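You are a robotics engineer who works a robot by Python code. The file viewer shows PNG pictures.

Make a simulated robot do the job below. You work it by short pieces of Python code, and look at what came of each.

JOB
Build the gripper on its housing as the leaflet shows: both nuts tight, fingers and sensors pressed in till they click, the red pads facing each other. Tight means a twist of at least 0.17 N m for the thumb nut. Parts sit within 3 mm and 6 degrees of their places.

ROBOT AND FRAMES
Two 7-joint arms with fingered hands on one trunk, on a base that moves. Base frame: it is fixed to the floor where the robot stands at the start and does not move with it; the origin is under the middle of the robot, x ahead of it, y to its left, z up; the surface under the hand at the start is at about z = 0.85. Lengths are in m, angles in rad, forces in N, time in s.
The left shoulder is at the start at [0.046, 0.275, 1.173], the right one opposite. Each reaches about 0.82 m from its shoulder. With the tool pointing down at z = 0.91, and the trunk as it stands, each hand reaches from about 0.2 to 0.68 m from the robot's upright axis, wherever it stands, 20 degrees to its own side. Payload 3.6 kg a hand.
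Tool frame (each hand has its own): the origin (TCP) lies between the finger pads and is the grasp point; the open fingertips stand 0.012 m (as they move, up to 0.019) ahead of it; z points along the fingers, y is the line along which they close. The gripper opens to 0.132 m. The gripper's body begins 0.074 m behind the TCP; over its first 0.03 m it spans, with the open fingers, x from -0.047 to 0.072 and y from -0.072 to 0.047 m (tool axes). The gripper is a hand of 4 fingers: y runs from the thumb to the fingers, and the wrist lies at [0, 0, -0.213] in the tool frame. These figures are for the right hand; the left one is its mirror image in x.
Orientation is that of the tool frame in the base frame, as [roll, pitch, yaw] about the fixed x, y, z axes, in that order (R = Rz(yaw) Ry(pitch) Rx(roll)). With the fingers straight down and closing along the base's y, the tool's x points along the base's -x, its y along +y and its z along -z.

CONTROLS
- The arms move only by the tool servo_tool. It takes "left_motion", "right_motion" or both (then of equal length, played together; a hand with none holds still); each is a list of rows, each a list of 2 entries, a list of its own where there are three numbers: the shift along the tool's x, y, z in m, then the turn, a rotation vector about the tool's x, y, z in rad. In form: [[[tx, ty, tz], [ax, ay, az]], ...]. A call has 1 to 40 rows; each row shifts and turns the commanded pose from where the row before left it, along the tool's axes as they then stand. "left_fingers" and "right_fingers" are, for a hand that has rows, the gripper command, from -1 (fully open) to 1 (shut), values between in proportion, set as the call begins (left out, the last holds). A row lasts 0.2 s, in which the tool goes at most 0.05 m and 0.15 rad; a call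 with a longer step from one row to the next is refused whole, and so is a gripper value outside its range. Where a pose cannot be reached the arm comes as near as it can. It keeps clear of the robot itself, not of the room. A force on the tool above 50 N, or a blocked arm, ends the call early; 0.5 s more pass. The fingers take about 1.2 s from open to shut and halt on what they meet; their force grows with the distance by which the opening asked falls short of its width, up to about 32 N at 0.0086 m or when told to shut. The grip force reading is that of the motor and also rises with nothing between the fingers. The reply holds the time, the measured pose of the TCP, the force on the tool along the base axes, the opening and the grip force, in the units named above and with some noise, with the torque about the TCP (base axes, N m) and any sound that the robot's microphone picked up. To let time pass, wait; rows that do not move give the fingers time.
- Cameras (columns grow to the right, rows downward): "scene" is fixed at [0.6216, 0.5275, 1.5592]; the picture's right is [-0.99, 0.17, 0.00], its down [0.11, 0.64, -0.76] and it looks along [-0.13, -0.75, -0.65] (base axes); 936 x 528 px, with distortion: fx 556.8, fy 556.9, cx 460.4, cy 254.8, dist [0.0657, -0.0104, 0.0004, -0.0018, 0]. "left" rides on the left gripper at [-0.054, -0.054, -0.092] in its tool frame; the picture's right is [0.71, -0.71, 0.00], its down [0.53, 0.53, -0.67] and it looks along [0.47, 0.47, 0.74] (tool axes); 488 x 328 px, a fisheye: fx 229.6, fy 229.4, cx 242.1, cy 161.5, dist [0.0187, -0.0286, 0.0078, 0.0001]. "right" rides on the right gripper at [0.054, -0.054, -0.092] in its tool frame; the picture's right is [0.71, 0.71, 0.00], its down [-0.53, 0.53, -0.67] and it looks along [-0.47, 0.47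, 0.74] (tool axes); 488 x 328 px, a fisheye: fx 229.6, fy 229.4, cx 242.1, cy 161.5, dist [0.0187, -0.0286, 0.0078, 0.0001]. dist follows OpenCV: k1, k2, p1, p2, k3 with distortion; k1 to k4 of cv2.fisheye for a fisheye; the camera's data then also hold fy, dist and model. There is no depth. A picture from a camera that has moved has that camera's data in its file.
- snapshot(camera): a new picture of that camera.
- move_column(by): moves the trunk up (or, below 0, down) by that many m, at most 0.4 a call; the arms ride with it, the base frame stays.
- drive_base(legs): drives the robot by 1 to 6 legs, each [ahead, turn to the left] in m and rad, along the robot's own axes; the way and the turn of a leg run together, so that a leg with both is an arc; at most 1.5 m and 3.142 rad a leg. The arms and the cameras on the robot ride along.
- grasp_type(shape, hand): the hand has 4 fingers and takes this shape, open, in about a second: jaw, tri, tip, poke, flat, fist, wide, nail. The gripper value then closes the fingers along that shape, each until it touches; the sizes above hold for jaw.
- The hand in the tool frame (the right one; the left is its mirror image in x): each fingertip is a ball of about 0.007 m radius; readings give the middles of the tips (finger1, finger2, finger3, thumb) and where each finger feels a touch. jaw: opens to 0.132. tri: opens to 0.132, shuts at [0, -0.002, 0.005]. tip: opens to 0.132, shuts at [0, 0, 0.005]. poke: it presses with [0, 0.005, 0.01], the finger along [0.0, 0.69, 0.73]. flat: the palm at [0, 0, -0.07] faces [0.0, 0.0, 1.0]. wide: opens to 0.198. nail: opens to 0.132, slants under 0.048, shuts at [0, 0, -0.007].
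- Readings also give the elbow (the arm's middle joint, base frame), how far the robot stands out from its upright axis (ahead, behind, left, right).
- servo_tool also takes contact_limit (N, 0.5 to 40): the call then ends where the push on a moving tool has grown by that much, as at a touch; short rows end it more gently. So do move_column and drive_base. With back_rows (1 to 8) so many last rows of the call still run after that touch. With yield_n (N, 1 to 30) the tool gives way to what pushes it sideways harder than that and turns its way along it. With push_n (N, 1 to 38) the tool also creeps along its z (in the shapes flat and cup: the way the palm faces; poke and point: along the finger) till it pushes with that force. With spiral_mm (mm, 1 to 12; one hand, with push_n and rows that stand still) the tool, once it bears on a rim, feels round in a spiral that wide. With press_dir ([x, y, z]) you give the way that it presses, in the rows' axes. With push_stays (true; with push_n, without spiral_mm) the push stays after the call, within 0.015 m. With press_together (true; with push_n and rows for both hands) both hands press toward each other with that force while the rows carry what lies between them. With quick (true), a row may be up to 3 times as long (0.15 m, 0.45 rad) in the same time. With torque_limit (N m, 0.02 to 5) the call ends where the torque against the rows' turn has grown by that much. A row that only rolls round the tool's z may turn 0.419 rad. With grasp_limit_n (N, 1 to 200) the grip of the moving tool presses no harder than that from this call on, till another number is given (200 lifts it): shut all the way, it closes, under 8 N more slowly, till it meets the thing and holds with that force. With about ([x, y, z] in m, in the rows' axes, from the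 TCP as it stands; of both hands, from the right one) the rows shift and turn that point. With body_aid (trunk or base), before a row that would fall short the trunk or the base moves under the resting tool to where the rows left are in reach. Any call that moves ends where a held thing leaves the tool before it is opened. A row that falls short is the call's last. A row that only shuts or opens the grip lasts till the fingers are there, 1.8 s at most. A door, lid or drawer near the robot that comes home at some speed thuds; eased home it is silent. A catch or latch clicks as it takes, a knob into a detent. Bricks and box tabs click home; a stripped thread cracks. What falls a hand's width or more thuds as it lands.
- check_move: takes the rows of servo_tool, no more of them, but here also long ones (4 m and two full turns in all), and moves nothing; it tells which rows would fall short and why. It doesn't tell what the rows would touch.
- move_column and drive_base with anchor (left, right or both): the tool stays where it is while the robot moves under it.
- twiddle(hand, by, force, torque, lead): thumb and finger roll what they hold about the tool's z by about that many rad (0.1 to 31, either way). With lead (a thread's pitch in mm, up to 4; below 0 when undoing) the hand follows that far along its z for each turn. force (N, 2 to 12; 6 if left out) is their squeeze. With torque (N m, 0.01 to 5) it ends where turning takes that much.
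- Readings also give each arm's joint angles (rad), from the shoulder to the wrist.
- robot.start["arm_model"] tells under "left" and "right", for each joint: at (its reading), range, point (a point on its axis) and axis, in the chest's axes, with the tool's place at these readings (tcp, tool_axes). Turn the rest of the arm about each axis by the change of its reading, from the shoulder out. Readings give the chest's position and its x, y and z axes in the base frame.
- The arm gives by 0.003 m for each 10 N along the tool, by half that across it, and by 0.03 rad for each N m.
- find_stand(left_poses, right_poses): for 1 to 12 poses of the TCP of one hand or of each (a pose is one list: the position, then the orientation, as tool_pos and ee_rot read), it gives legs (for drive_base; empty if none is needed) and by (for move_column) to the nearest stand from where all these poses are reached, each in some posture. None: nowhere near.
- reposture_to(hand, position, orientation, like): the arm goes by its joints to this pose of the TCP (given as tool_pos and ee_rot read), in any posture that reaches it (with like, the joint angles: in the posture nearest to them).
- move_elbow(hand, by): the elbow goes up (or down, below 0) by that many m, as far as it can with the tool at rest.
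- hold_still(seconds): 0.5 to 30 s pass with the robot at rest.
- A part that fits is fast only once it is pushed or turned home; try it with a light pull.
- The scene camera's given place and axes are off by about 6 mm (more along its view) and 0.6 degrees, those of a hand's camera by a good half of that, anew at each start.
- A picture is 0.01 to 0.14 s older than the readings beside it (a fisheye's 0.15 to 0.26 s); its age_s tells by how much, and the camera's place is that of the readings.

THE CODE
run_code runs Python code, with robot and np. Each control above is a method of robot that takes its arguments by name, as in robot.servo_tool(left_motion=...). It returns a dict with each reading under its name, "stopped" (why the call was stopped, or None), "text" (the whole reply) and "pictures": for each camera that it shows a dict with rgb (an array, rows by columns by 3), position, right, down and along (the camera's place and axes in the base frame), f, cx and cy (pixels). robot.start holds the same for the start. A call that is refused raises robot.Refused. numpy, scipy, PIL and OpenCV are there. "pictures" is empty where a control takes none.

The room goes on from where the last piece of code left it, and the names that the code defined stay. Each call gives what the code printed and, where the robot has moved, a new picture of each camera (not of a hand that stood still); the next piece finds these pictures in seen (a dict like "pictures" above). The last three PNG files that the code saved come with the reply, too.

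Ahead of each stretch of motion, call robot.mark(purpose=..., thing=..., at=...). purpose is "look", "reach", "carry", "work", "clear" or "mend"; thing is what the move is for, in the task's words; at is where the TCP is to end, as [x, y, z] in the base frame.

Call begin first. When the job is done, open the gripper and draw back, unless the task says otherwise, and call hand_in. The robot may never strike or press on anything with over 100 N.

Request:
begin()

```text
The code runs in /workdir/runs/start0.
clock: 0.0
left_tool_pos: [0.4889, 0.0522, 1.1547]
left_ee_rot: [3.14, -0.002, -3.141]
left_wrist_force: [0.5, -0.1, 0.9]
left_moment: [0.02, 0.01, 0.01]
left_width: 0.132
left_gripper_force: 0.1
left_shape: jaw
left_fingertips: [[-0.0728, -0.0003, 0.0051], [-0.0001, 0.0731, 0.0049], [0.0728, 0.0002, 0.0052], [-0.0003, -0.0727, 0.0047]]
left_joint angles: [1.892, 0.529, -1.161, 1.173, -1.311, 1.85, -0.466]
left_elbow: [0.3384, 0.2882, 1.28]
right_tool_pos: [0.4104, -0.4084, 1.1444]
right_ee_rot: [-3.141, -0.001, -3.141]
right_wrist_force: [-0.1, 0.3, 1.5]
right_moment: [0.02, 0.02, 0.01]
right_width: 0.1317
right_gripper_force: 0.1
right_shape: jaw
right_fingertips: [[0.0715, 0.0009, 0.0051], [0.0002, 0.0722, 0.0056], [-0.0723, 0.0, 0.0041], [-0.0003, -0.0724, 0.0046]]
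right_joint angles: [1.335, 1.461, -0.724, 1.731, -1.299, 2.011, 2.244]
right_elbow: [0.1943, -0.5474, 1.2334]
trunk travel left (down, up): [-0.425, 0.251]
robot x, y, heading: [-0.0027, -0.0017, -0.003]
stands out: [0.57, 0.25, 0.357, 0.614]
chest position: [0.0075, 0.0007, 1.1473]
chest axes: [[0.9996, 0.0, -0.0295], [0.0, 1.0, 0.0], [0.0295, 0.0, 0.9996]]
at 0 s; pictures: scene, right, left
```

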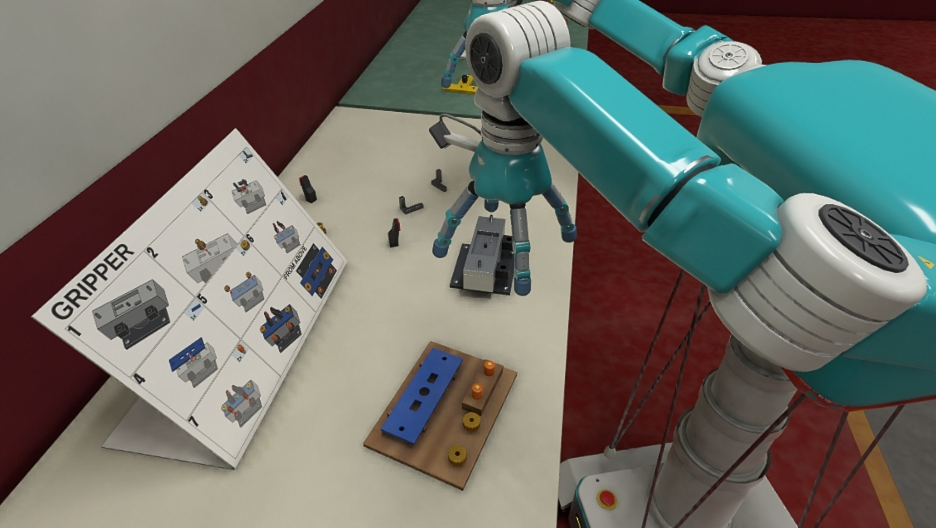

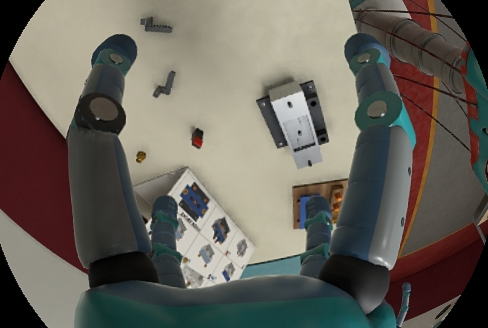

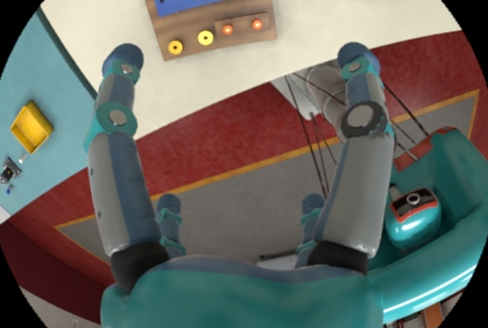

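```python
import numpy as np, cv2, os
from PIL import Image
print(os.getcwd())
S=robot.start
print(S.keys())
for k,v in S['pictures'].items():
    print(k,{a:(b if a!='rgb' else b.shape) for a,b in v.items()})
    Image.fromarray(v['rgb']).save(f'start_{k}.png')
print(S['arm_model'])
def crop(rgb,x0,y0,x1,y1,s,name):
    im=Image.fromarray(rgb[y0:y1,x0:x1]).resize(((x1-x0)*s,(y1-y0)*s),Image.LANCZOS); im.save(name)
sc=S['pictures']['scene']['rgb']
crop(sc,20,120,360,480,4,'a.png')
crop(sc,280,150,540,310,5,'b.png')
crop(sc,350,330,530,500,6,'c.png')
```

```text
/workdir/runs/start0
dict_keys(['stopped', 'text', 'clock', 'left_tool_pos', 'left_ee_rot', 'left_wrist_force', 'left_moment', 'left_width', 'left_gripper_force', 'left_shape', 'left_fingertips', 'left_joint angles', 'left_elbow', 'right_tool_pos', 'right_ee_rot', 'right_wrist_force', 'right_moment', 'right_width', 'right_gripper_force', 'right_shape', 'right_fingertips', 'right_joint angles', 'right_elbow', 'trunk travel left (down, up)', 'robot x, y, heading', 'stands out', 'chest position', 'chest axes', 'pictures', 'arm_model'])
scene {'position': array([0.6216, 0.5275, 1.5592]), 'right': array([-0.9851,  0.1719,  0.    ]), 'down': array([ 0.1114,  0.6381, -0.7618]), 'along': array([-0.131 , -0.7505, -0.6478]), 'f': 556.8, 'cx': 460.4, 'cy': 254.8, 'fy': 556.9, 'dist': array([ 0.0657, -0.0104,  0.0004, -0.0018,  0.    ]), 'model': 'radial', 'age_s': 0.044, 'rgb': (528, 936, 3)}
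right {'position': array([ 0.3569, -0.4629,  1.2367]), 'right': array([-0.7075,  0.7067,  0.001 ]), 'down': array([0.5272, 0.5269, 0.6666]), 'along': array([ 0.4706,  0.4722, -0.7454]), 'f': 229.6, 'cx': 242.1, 'cy': 161.5, 'fy': 229.4, 'dist': array([ 0.0187, -0.0286,  0.0078,  0.0001]), 'model': 'fisheye', 'age_s': 0.193, 'rgb': (328, 488, 3)}
left {'position': array([ 0.5439, -0.0023,  1.2468]), 'right': array([-7.071e-01, -7.071e-01, -3.000e-04]), 'down': array([-0.5253,  0.5249,  0.6696]), 'along': array([-0.4733,  0.4737, -0.7427]), 'f': 229.6, 'cx': 242.1, 'cy': 161.5, 'fy': 229.4, 'dist': array([ 0.0187, -0.0286,  0.0078,  0.0001]), 'model': 'fisheye', 'age_s': 0.23, 'rgb': (328, 488, 3)}
{'left': {'at': [1.89264, 0.52953, -1.15995, 1.17304, -1.31057, 1.85075, -0.466], 'range': [[-1.15192, 2.96706], [-0.40143, 2.56563], [-2.56563, 2.56563], [0.03491, 2.51327], [-2.86234, 2.86234], [-2.00713, 2.00713], [-3.00197, 3.00197]], 'point': [[0.0189, 0.2146, 0.0015], [0.0379, 0.2748, 0.0268], [0.1244, 0.2867, 0.0607], [0.3281, 0.2855, 0.1445], [0.3912, 0.2209, 0.1791], [0.4741, 0.0528, 0.2357], [0.4757, 0.0528, 0.1807]], 'axis': [[0.0003, -0.9554, -0.2955], [-0.3172, -0.2803, 0.906], [-0.9234, -0.1263, -0.3624], [0.3771, -0.1231, -0.918], [-0.4234, 0.8586, -0.2891], [0.893, 0.4493, 0.0263], [-0.0296, 0.0001, 0.9996]], 'slides': [False, False, False, False, False, False, False], 'tcp': [0.4804, 0.0528, 0.0229], 'tool_axes': [[-0.9996, -0.0001, -0.0296], [-0.0001, 1.0, -0.0001], [0.0296, -0.0001, -0.9996]]}, 'right': {'at': [1.33553, 1.46102, -0.72501, 1.73119, -1.2994, 2.01114, 2.24484], 'range': [[-1.15192, 2.96706], [-0.40143, 2.56563], [-2.56563, 2.56563], [0.03491, 2.51327], [-2.86234, 2.86234], [-2.00713, 2.00713], [-3.00197, 3.00197]], 'point': [[0.0189, -0.2145, 0.0015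], [0.0384, -0.278, 0.0162], [0.0747, -0.3626, 0.0333], [0.1816, -0.5475, 0.0873], [0.2602, -0.5195, 0.136], [0.3961, -0.409, 0.2236], [0.3977, -0.409, 0.1686]], 'axis': [[-0.0003, -0.9553, 0.2956], [-0.2323, -0.2874, -0.9292], [0.3872, -0.9037, 0.1827], [-0.5137, -0.0469, 0.8567], [0.6939, 0.5645, 0.447], [-0.6238, 0.7813, -0.0184], [0.0295, 0.0001, -0.9996]], 'slides': [False, False, False, False, False, False, False], 'tcp': [0.4024, -0.409, 0.0108], 'tool_axes': [[-0.9996, 0.0, -0.0295], [0.0, 1.0, 0.0001], [0.0295, 0.0001, -0.9996]]}}
at 0 s; pictures: a.png, b.png, c.png
```

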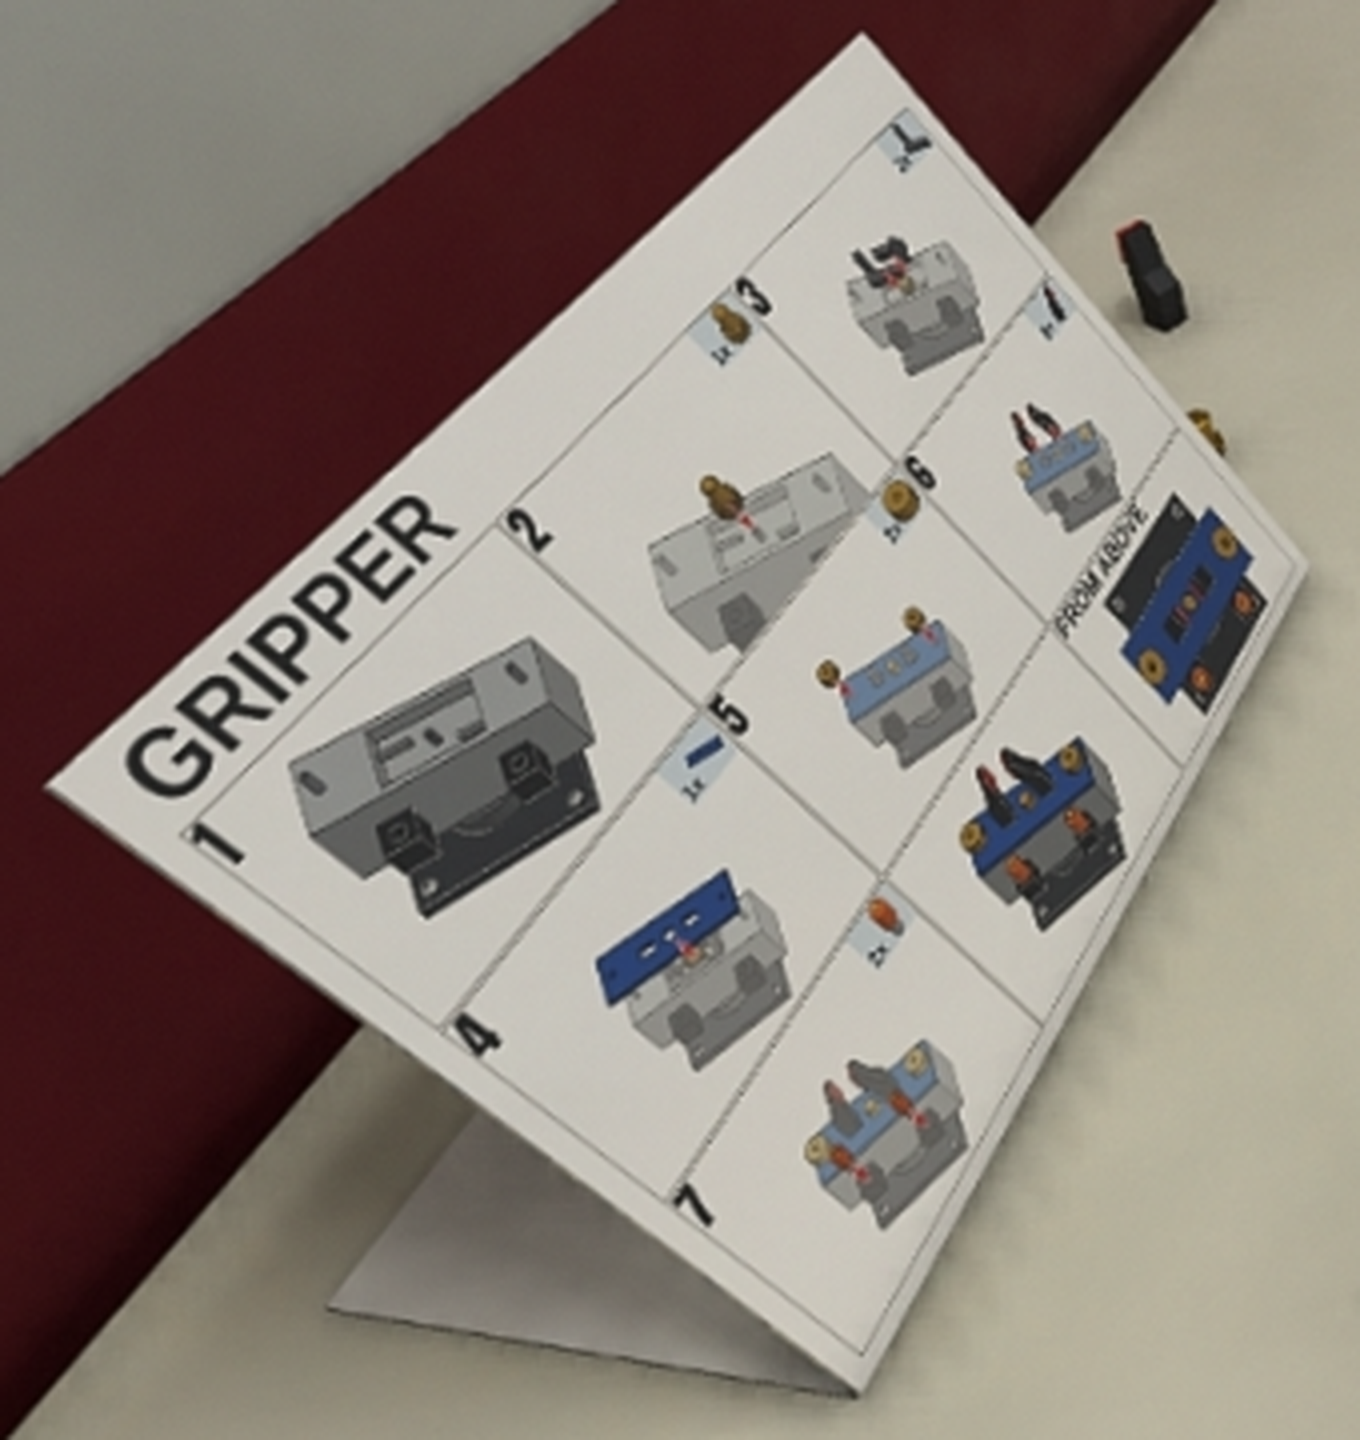

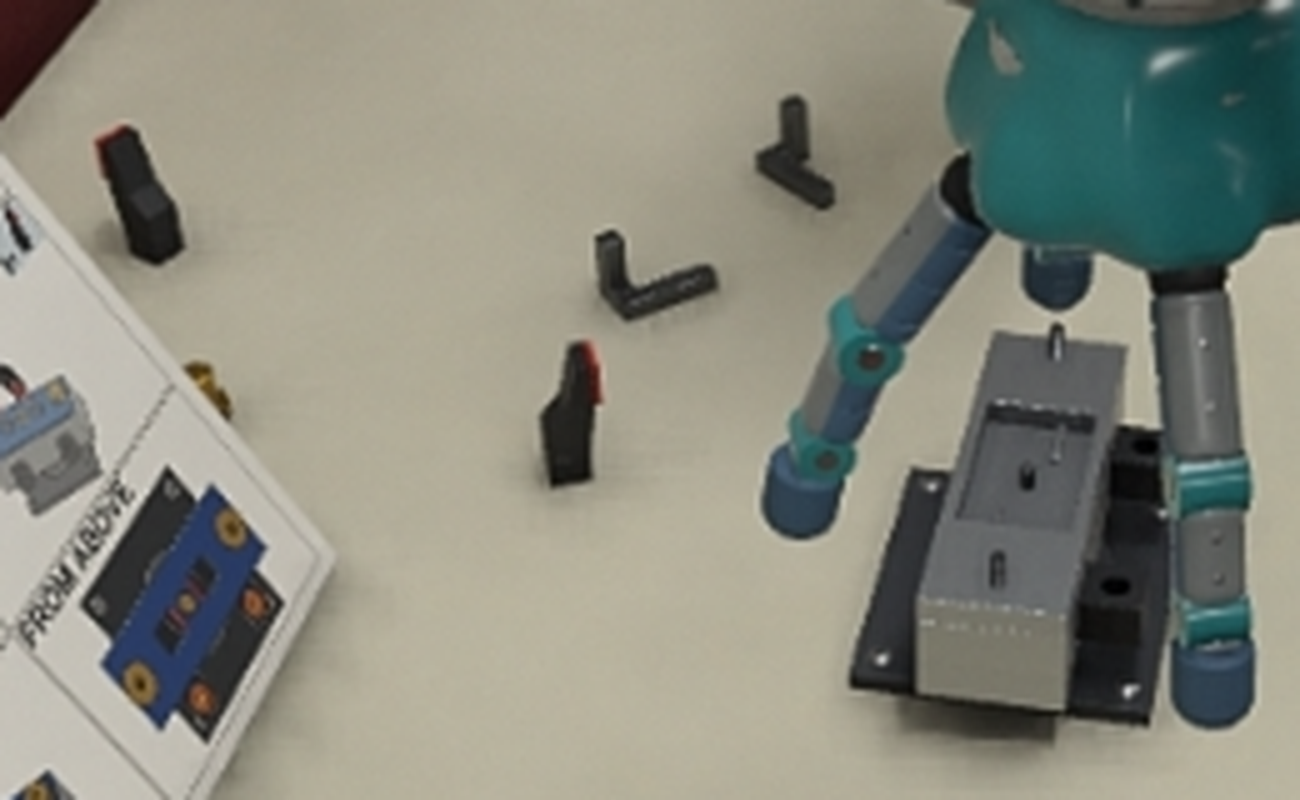

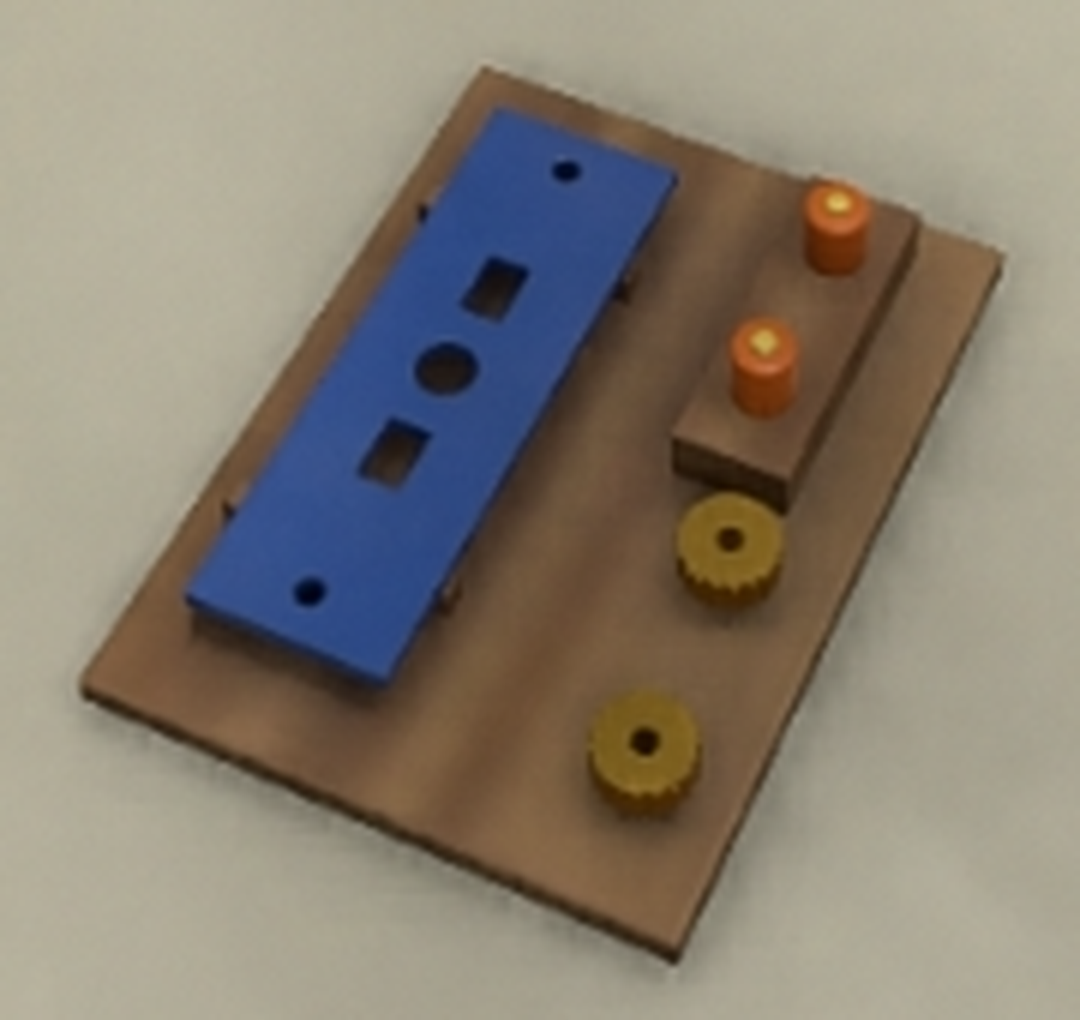

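```python
def snap(cam,n=1):
    ps=[robot.snapshot(camera=cam) for _ in range(n)]
    pics=[p['pictures'][cam] for p in ps]
    d=dict(pics[-1])
    d['rgbf']=np.mean([p['rgb'].astype(np.float32) for p in pics],0)
    d['rgb']=np.clip(d['rgbf']+.5,0,255).astype(np.uint8)
    for k in ('position','right','down','along'): d[k]=np.mean([p[k] for p in pics],0)
    d['reading']=ps[-1]
    return d
sc0=snap('scene',8); r0=snap('right',8); l0=snap('left',8)
print(sc0['reading']['text'])
src=np.float32([[31.5,316.5],[235.5,128],[347,262],[235,468.5]])
W,H=1600,1150
M=cv2.getPerspectiveTransform(src,np.float32([[0,0],[W,0],[W,H],[0,H]]))
im=cv2.warpPerspective(sc0['rgb'],M,(W,H),flags=cv2.INTER_LANCZOS4)
Image.fromarray(im).save('a.png')
crop(r0['rgb'],110,0,370,290,5,'b.png')
crop(l0['rgb'],100,0,300,100,6,'c.png')
```

```text
taken
at 0 s; pictures: a.png, b.png, c.png
```

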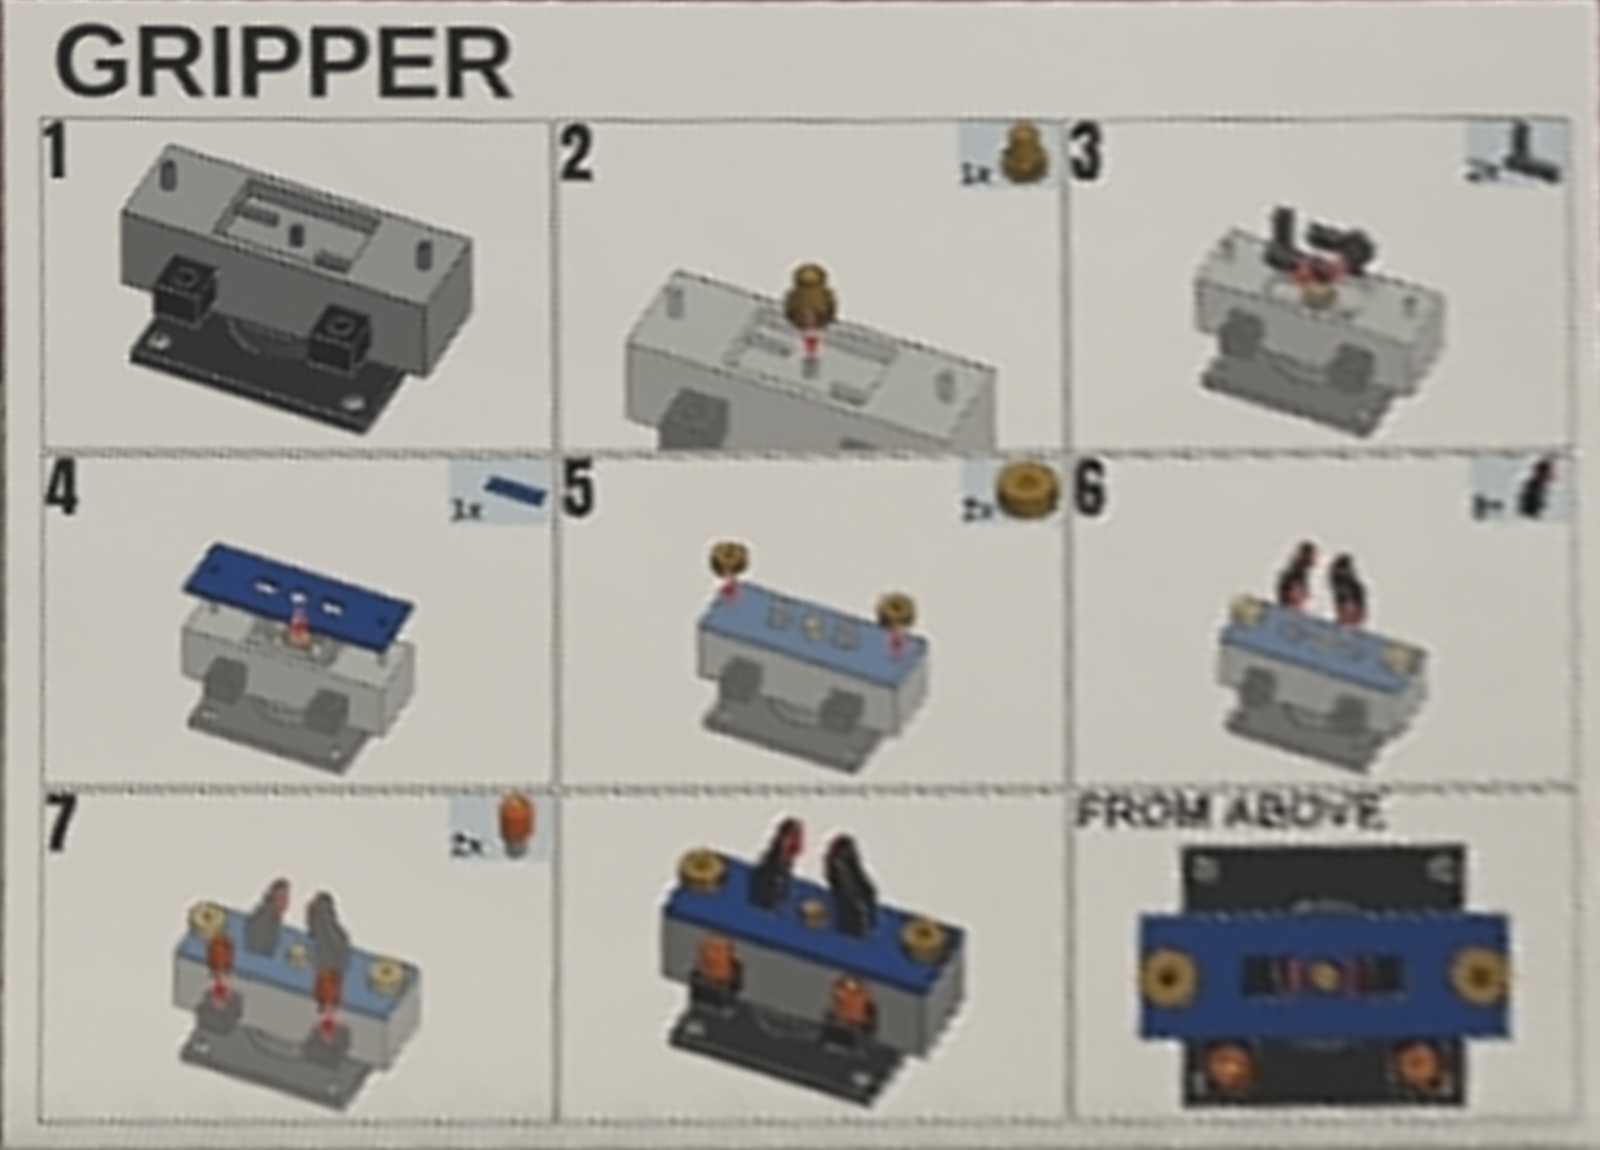

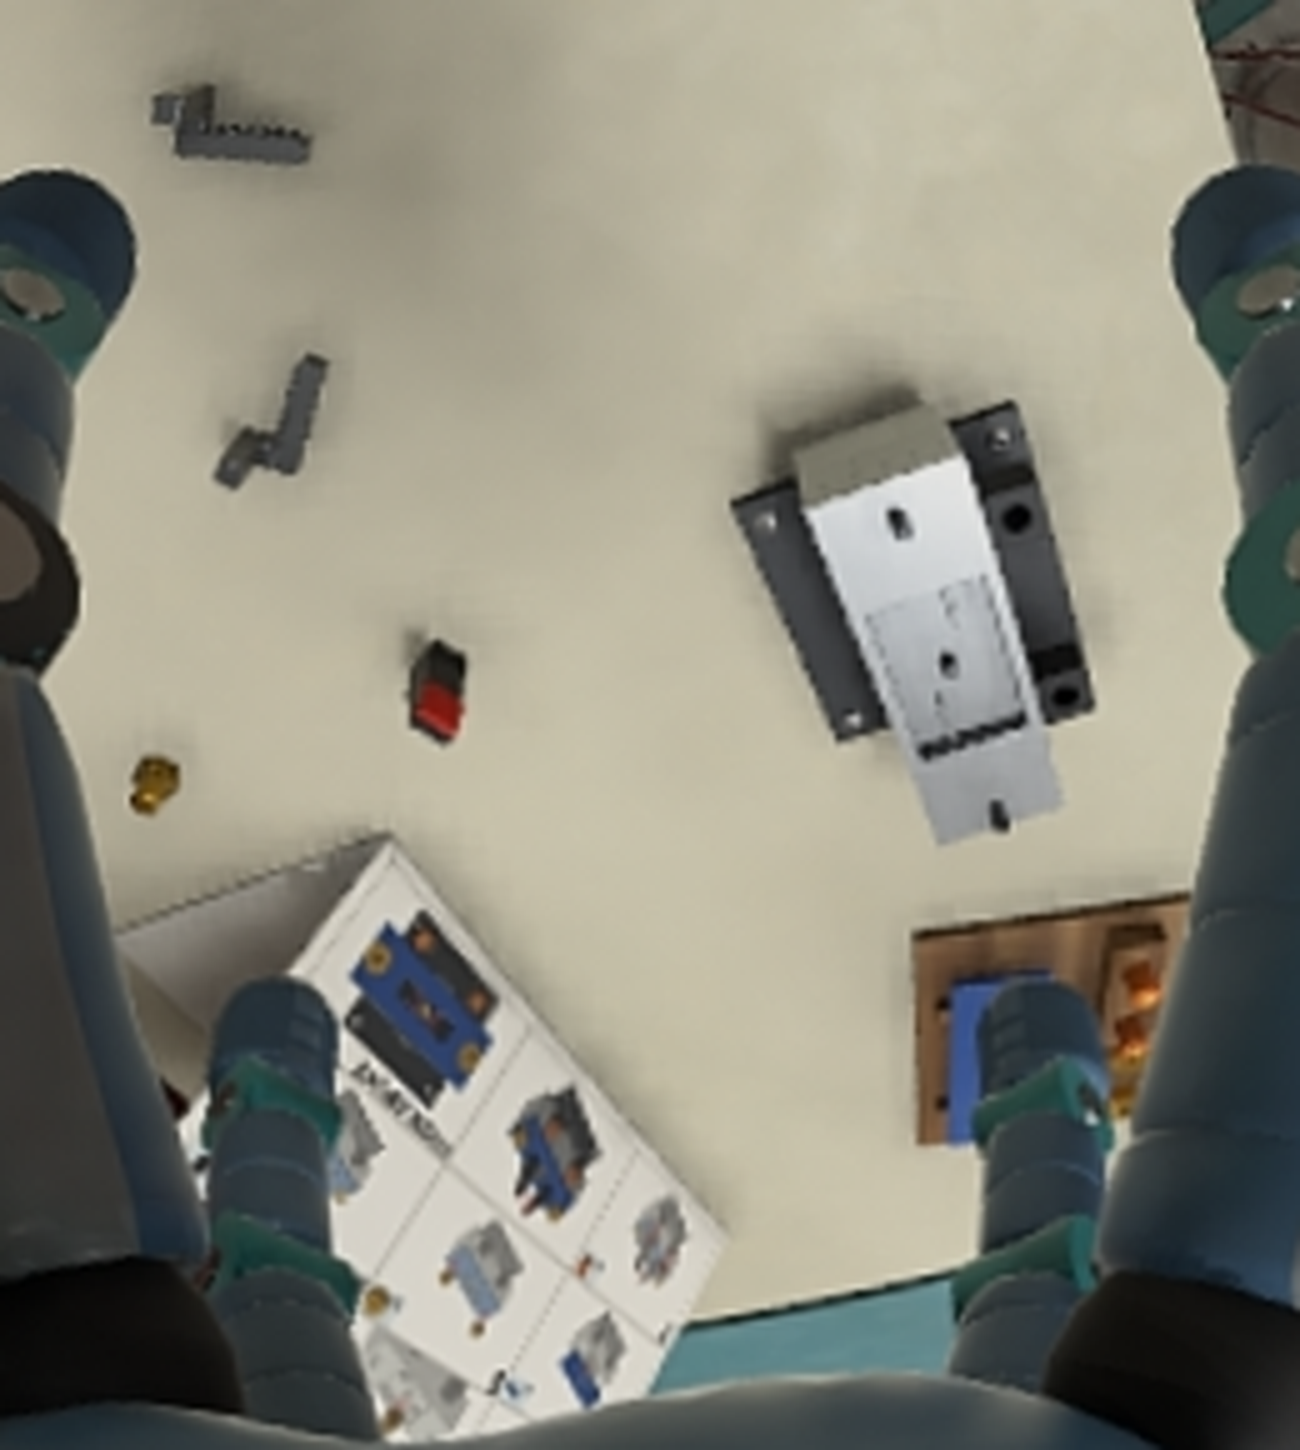

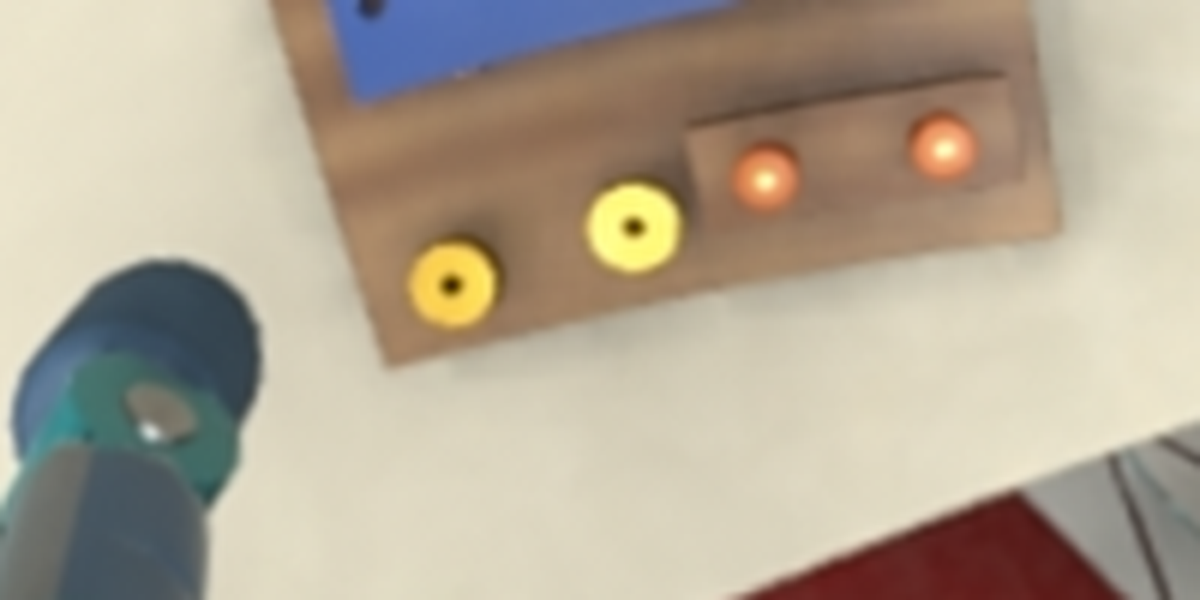

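```python
from scipy.spatial.transform import Rotation as Rot
from scipy.optimize import least_squares
np.set_printoptions(precision=4,suppress=True,linewidth=160)
def camR(c):
    R=np.stack([c['right'],c['down'],c['along']],1)
    u,s,vt=np.linalg.svd(R); return u@vt
def Kof(c): return np.array([[c['f'],0,c['cx']],[0,c['fy'],c['cy']],[0,0,1.]])
def ray(c,uv):
    uv=np.array(uv,float).reshape(-1,1,2)
    if c['model']=='fisheye':
        k=c['dist']; x=(uv[:,0,0]-c['cx'])/c['f']; y=(uv[:,0,1]-c['cy'])/c['fy']; td=np.hypot(x,y); t=td.copy()
        for _ in range(30): t=td/(1+k[0]*t**2+k[1]*t**4+k[2]*t**6+k[3]*t**8)
        s=np.sin(t)/np.maximum(td,1e-12); d=np.stack([x*s,y*s,np.cos(t)],1)
    else:
        p=cv2.undistortPoints(uv,Kof(c),c['dist'])[:,0]; d=np.c_[p,np.ones(len(p))]; d/=np.linalg.norm(d,axis=1)[:,None]
    return (d@camR(c).T).squeeze()
def proj(c,P):
    P=np.array(P,float); sh=P.shape[:-1]; q=(P.reshape(-1,3)-c['position'])@camR(c); k=c['dist']
    if c['model']=='fisheye':
        r=np.hypot(q[:,0],q[:,1]); t=np.arctan2(r,q[:,2]); td=t*(1+k[0]*t**2+k[1]*t**4+k[2]*t**6+k[3]*t**8); s=td/np.maximum(r,1e-12)
        x,y=q[:,0]*s,q[:,1]*s
    else:
        a,b=q[:,0]/q[:,2],q[:,1]/q[:,2]; r2=a*a+b*b; g=1+k[0]*r2+k[1]*r2*r2+k[4]*r2**3
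        x=a*g+2*k[2]*a*b+k[3]*(r2+2*a*a); y=b*g+k[2]*(r2+2*b*b)+2*k[3]*a*b
    return np.stack([x*c['f']+c['cx'],y*c['fy']+c['cy']],1).reshape(sh+(2,))
def onz(c,uv,z):
    d=ray(c,uv); t=(z-c['position'][2])/d[...,2]; return c['position']+d*np.asarray(t)[...,None]
def tri(obs):
    A=np.zeros((3,3)); b=np.zeros(3)
    for c,uv in obs:
        d=ray(c,uv); Pm=np.eye(3)-np.outer(d,d); A+=Pm; b+=Pm@c['position']
    X=np.linalg.solve(A,b); return X,[np.round(proj(c,X)-uv,1).tolist() for c,uv in obs]
def cp(x0,y0,s): return lambda x,y:(x0+(x+.5)/s-.5,y0+(y+.5)/s-.5)
fb=cp(280,150,5); fr=cp(110,0,5); fc=cp(350,330,6); fl=cp(100,0,6)
pairs={'studfar_top':(fb(1057,328),fr(902,530)),'studnear_top':(fb(997,555),fr(1001,825)),'pin_top':(fb(1028,468),fr(950,672)),
'hs_corner_far_l':(fb(995,332),fr(805,510)),'hs_far_r':(fb(1128,346),fr(966,455)),'hs_near_l':(fb(918,597),fr(940,845)),'hs_near_r':(fb(1070,612),fr(1062,803)),
'sock_far':(fb(1146,446),fr(1016,518)),'sock_near':(fb(1117,585),fr(1066,696)),'bolt_fl':(fb(930,485),fr(766,520)),'bolt_nl':(fb(882,659),fr(853,720)),
'rackA_post':(fb(793,101),fr(165,108)),'rackB_post':(fb(608,236),fr(228,476)),'rackA_end':(fb(825,190),fr(308,148)),'rackB_end':(fb(712,272),fr(316,362)),
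'fing1_top':(fb(583,345),fr(440,735)),'tray_corner':(fc(485,68),fr(914,935)),'cover_corner':(fc(497,107),fr(953,985)),'pinion':(fb(197,372),fr(145,803))}
for k,(a,b) in pairs.items(): print(k,*tri([(sc0,a),(r0,b)]))
pairs2={'nut1':(fc(645,741),fl(452,285)),'nut2':(fc(730,539),fl(634,227)),'sen1':(fc(764,343),fl(765,179)),'sen2':(fc(838,203),fl(943,149)),'trayc':(fc(680,955),fl(387,366)),'trayc2':(fc(1002,257),fl(1062,231)),'covc':(fc(387,678),fl(358,103)),'covh':(fc(309,592),fl(372,3))}
for k,(a,b) in pairs2.items(): print(k,*tri([(sc0,a),(l0,b)]))
Image.fromarray(im[120:460,560:1580]).resize((1020*2,680),Image.LANCZOS).save('a.png')
crop(sc0['rgb'],380,155,460,255,12,'b.png')
crop(sc0['rgb'],440,205,530,305,12,'c.png')
```

```text
studfar_top [ 0.4183 -0.3001  0.9344] [[0.1, 0.0], [-0.1, 0.0]]
studnear_top [ 0.4659 -0.1769  0.9333] [[0.2, 0.0], [-0.2, 0.1]]
pin_top [ 0.4426 -0.2374  0.92  ] [[-0.1, -0.0], [0.1, -0.0]]
hs_corner_far_l [ 0.4383 -0.3192  0.9213] [[-0.1, -0.0], [0.1, -0.0]]
hs_far_r [ 0.39   -0.3004  0.9222] [[0.1, 0.0], [-0.1, 0.0]]
hs_near_l [ 0.4938 -0.1739  0.9209] [[0.3, 0.1], [-0.2, 0.1]]
hs_near_r [ 0.4452 -0.1574  0.9213] [[-0.4, -0.0], [0.3, -0.1]]
sock_far [ 0.3922 -0.2612  0.9045] [[-0.3, -0.0], [0.3, -0.1]]
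sock_near [ 0.4206 -0.1864  0.9044] [[-0.1, -0.0], [0.1, -0.0]]
bolt_fl [ 0.4665 -0.3001  0.8643] [[0.2, 0.0], [-0.2, 0.1]]
bolt_nl [ 0.5019 -0.206   0.8636] [[-0.1, -0.0], [0.1, -0.0]]
rackA_post [ 0.4835 -0.5482  0.8891] [[0.5, 0.2], [-0.7, 0.4]]
rackB_post [ 0.5756 -0.4569  0.8879] [[0.6, 0.4], [-0.7, 0.5]]
rackA_end [ 0.4743 -0.5063  0.8672] [[1.2, 0.4], [-1.5, 0.9]]
rackB_end [ 0.5322 -0.4572  0.8641] [[0.7, 0.3], [-0.8, 0.5]]
fing1_top [ 0.593  -0.3422  0.9164] [[1.1, 0.6], [-1.1, 0.7]]
tray_corner [ 0.5657 -0.0763  0.8602] [[0.2, 0.0], [-0.1, 0.1]]
cover_corner [ 0.5652 -0.0477  0.877 ] [[0.5, 0.1], [-0.3, 0.1]]
pinion [ 0.7458 -0.4022  0.8782] [[0.7, 0.6], [-0.6, 0.4]]
nut1 [0.5596 0.1348 0.8756] [[-1.6, 0.0], [0.9, 0.9]]
nut2 [0.5321 0.0893 0.877 ] [[-1.7, 0.1], [1.0, 1.1]]
sen1 [0.5174 0.0529 0.899 ] [[-1.8, 0.2], [1.1, 1.3]]
sen2 [0.4922 0.017  0.901 ] [[-2.1, 0.4], [1.4, 1.6]]
trayc [0.5595 0.1743 0.8573] [[-2.4, 0.1], [1.1, 1.2]]
trayc2 [0.4471 0.0115 0.8621] [[-2.3, 0.6], [1.5, 1.6]]
covc [0.6135 0.1102 0.8766] [[-1.1, -0.1], [0.6, 0.6]]
covh [0.6284 0.086  0.8773] [[-0.8, -0.1], [0.4, 0.5]]
at 0 s; pictures: b.png, c.png
```

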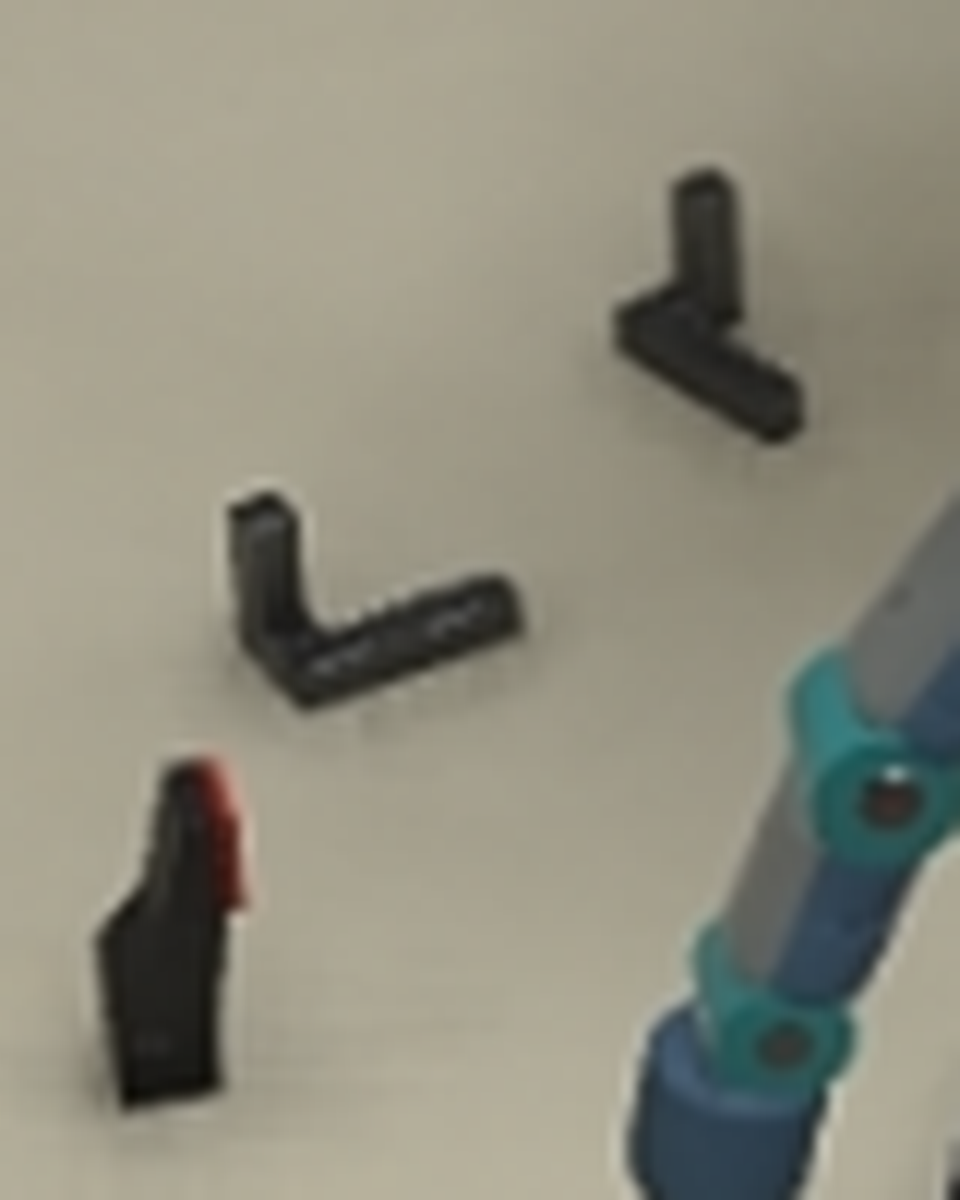

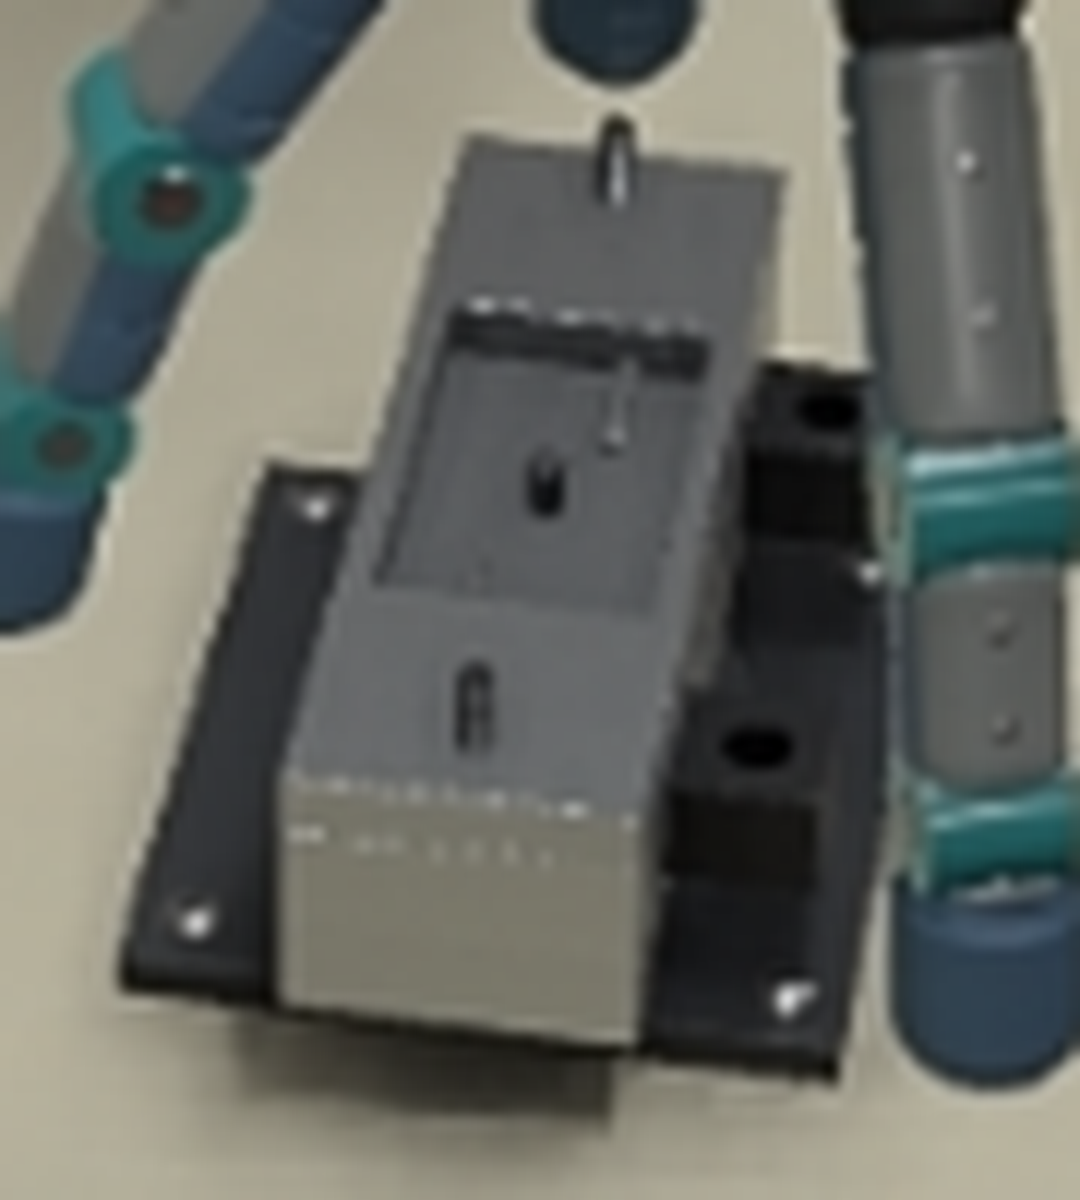

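```python
Image.fromarray(im[120:460,1060:1580]).resize((520*3,1020),Image.LANCZOS).save('a.png')
zt=0.855
for n,uv in {'edge1':(577,130),'edge2':(573,260),'edge3':(566,380),'edge4':(557,520),'corner':(338,106),'fing2base':fb(157,245),'fing1base':fb(570,475),'leafR':(347,262),'leafL':(235,468.5),'leafback':(102,446)}.items(): print(n,onz(sc0,uv,zt))
print('leaf back r', onz(r0,fr(118,935),zt), onz(r0,fr(388,833),zt))
print('base', onz(sc0,(607,498),0.25), onz(sc0,(562,462),0.25), onz(sc0,(665,443),0.25))
# leaflet top corners
def pose(p,yaw=np.pi): return list(map(float,p))+[np.pi,0,float(yaw)]
P={'pinion':(0.746,-0.402,0.87),'fing2':(0.77,-0.51,0.89),'fing1':(0.595,-0.345,0.89),'rackA':(0.483,-0.548,0.88),'rackB':(0.575,-0.457,0.88),'hs':(0.442,-0.238,0.94),'hsUp':(0.442,-0.238,1.02),'sock':(0.392,-0.261,0.92),'studfar':(0.418,-0.3,0.93),'cover':(0.6,0.03,0.87),'nut1':(0.56,0.135,0.87),'sen2':(0.49,0.017,0.89)}
for k,p in P.items():
    print(k,'R',robot.find_stand(right_poses=[pose(p)])['text'],'| L',robot.find_stand(left_poses=[pose(p)])['text'])
print(robot.find_stand(right_poses=[pose(p) for p in P.values()]))
print(robot.find_stand(right_poses=[pose(P[k]) for k in ['pinion','fing2','fing1','rackA','rackB','hs','hsUp','sock']],left_poses=[pose(P[k]) for k in ['hs','hsUp','sock','studfar','cover','nut1','sen2']]))
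```

```text
edge1 [ 0.0893 -0.7352  0.855 ]
edge2 [ 0.268  -0.2358  0.855 ]
edge3 [0.3702 0.0323 0.855 ]
edge4 [0.4482 0.2319 0.855 ]
corner [ 0.707  -0.9842  0.855 ]
fing2base [ 0.77   -0.5329  0.855 ]
fing1base [ 0.6049 -0.3421  0.855 ]
leafR [ 0.6969 -0.3048  0.855 ]
leafL [0.8486 0.0913 0.855 ]
leafback [1.0275 0.023  0.855 ]
leaf back r [ 0.8702 -0.3648  0.855 ] [ 0.698  -0.3006  0.855 ]
base [ 0.1666 -0.0516  0.25  ] [ 0.2434 -0.1558  0.25  ] [-0.0336 -0.1631  0.25  ]
pinion R legs: [[0.0, -0.321], [0.2372, 0.0], [0.0, 0.321]]
by: 0.0 | L legs: [[0.0, -0.588], [0.2704, 0.0], [0.0, -0.459]]
by: 0.0
fing2 R legs: [[0.0, -0.321], [0.2372, 0.0], [0.0, 0.583]]
by: 0.0 | L legs: [[0.0, -1.107], [0.3354, 0.0], [0.0, 0.059]]
by: 0.0
fing1 R legs: [[0.075, 0.0]]
by: 0.0 | L legs: [[0.0, -1.107], [0.3354, 0.0], [0.0, 0.845]]
by: 0.0
rackA R legs: [[0.075, 0.0]]
by: 0.0 | L legs: [[0.0, -1.374], [0.3824, 0.0], [0.0, 0.85]]
by: 0.0
rackB R legs: [[0.0, -0.785], [0.1061, 0.0], [0.0, 0.785]]
by: 0.0 | L legs: [[0.0, -1.107], [0.3354, 0.0], [0.0, 0.583]]
by: 0.0
hs R legs: []
by: 0.0 | L legs: [[0.0, -1.107], [0.1677, 0.0], [0.0, 1.107]]
by: 0.0
hsUp R legs: []
by: 0.0 | L legs: [[0.0, -0.785], [0.2121, 0.0], [0.0, 0.785]]
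by: 0.0
sock R legs: []
by: 0.0 | L legs: [[0.0, -1.107], [0.1677, 0.0], [0.0, 1.107]]
by: 0.0
studfar R legs: []
by: 0.0 | L legs: [[0.0, -1.25], [0.2372, 0.0], [0.0, 1.25]]
by: 0.0
cover R legs: [[0.0, 0.464], [0.1677, 0.0], [0.0, -0.464]]
by: 0.0 | L legs: [[0.15, 0.0]]
by: 0.0
nut1 R legs: [[0.0, 0.785], [0.2121, 0.0], [0.0, -0.785]]
by: 0.0 | L legs: [[0.075, 0.0]]
by: 0.0
sen2 R legs: [[0.075, 0.0]]
by: 0.0 | L legs: [[0.075, 0.0]]
by: 0.0
{'stopped': None, 'text': 'legs: None\nby: None', 'legs': None, 'by': None, 'pictures': {}}
{'stopped': None, 'text': 'legs: [[0.0, -1.107], [0.3354, 0.0], [0.0, 1.368]]\nby: 0.0', 'legs': [[0.0, -1.107], [0.3354, 0.0], [0.0, 1.368]], 'by': 0.0, 'pictures': {}}
at 0 s; pictures: scene, a.png
```

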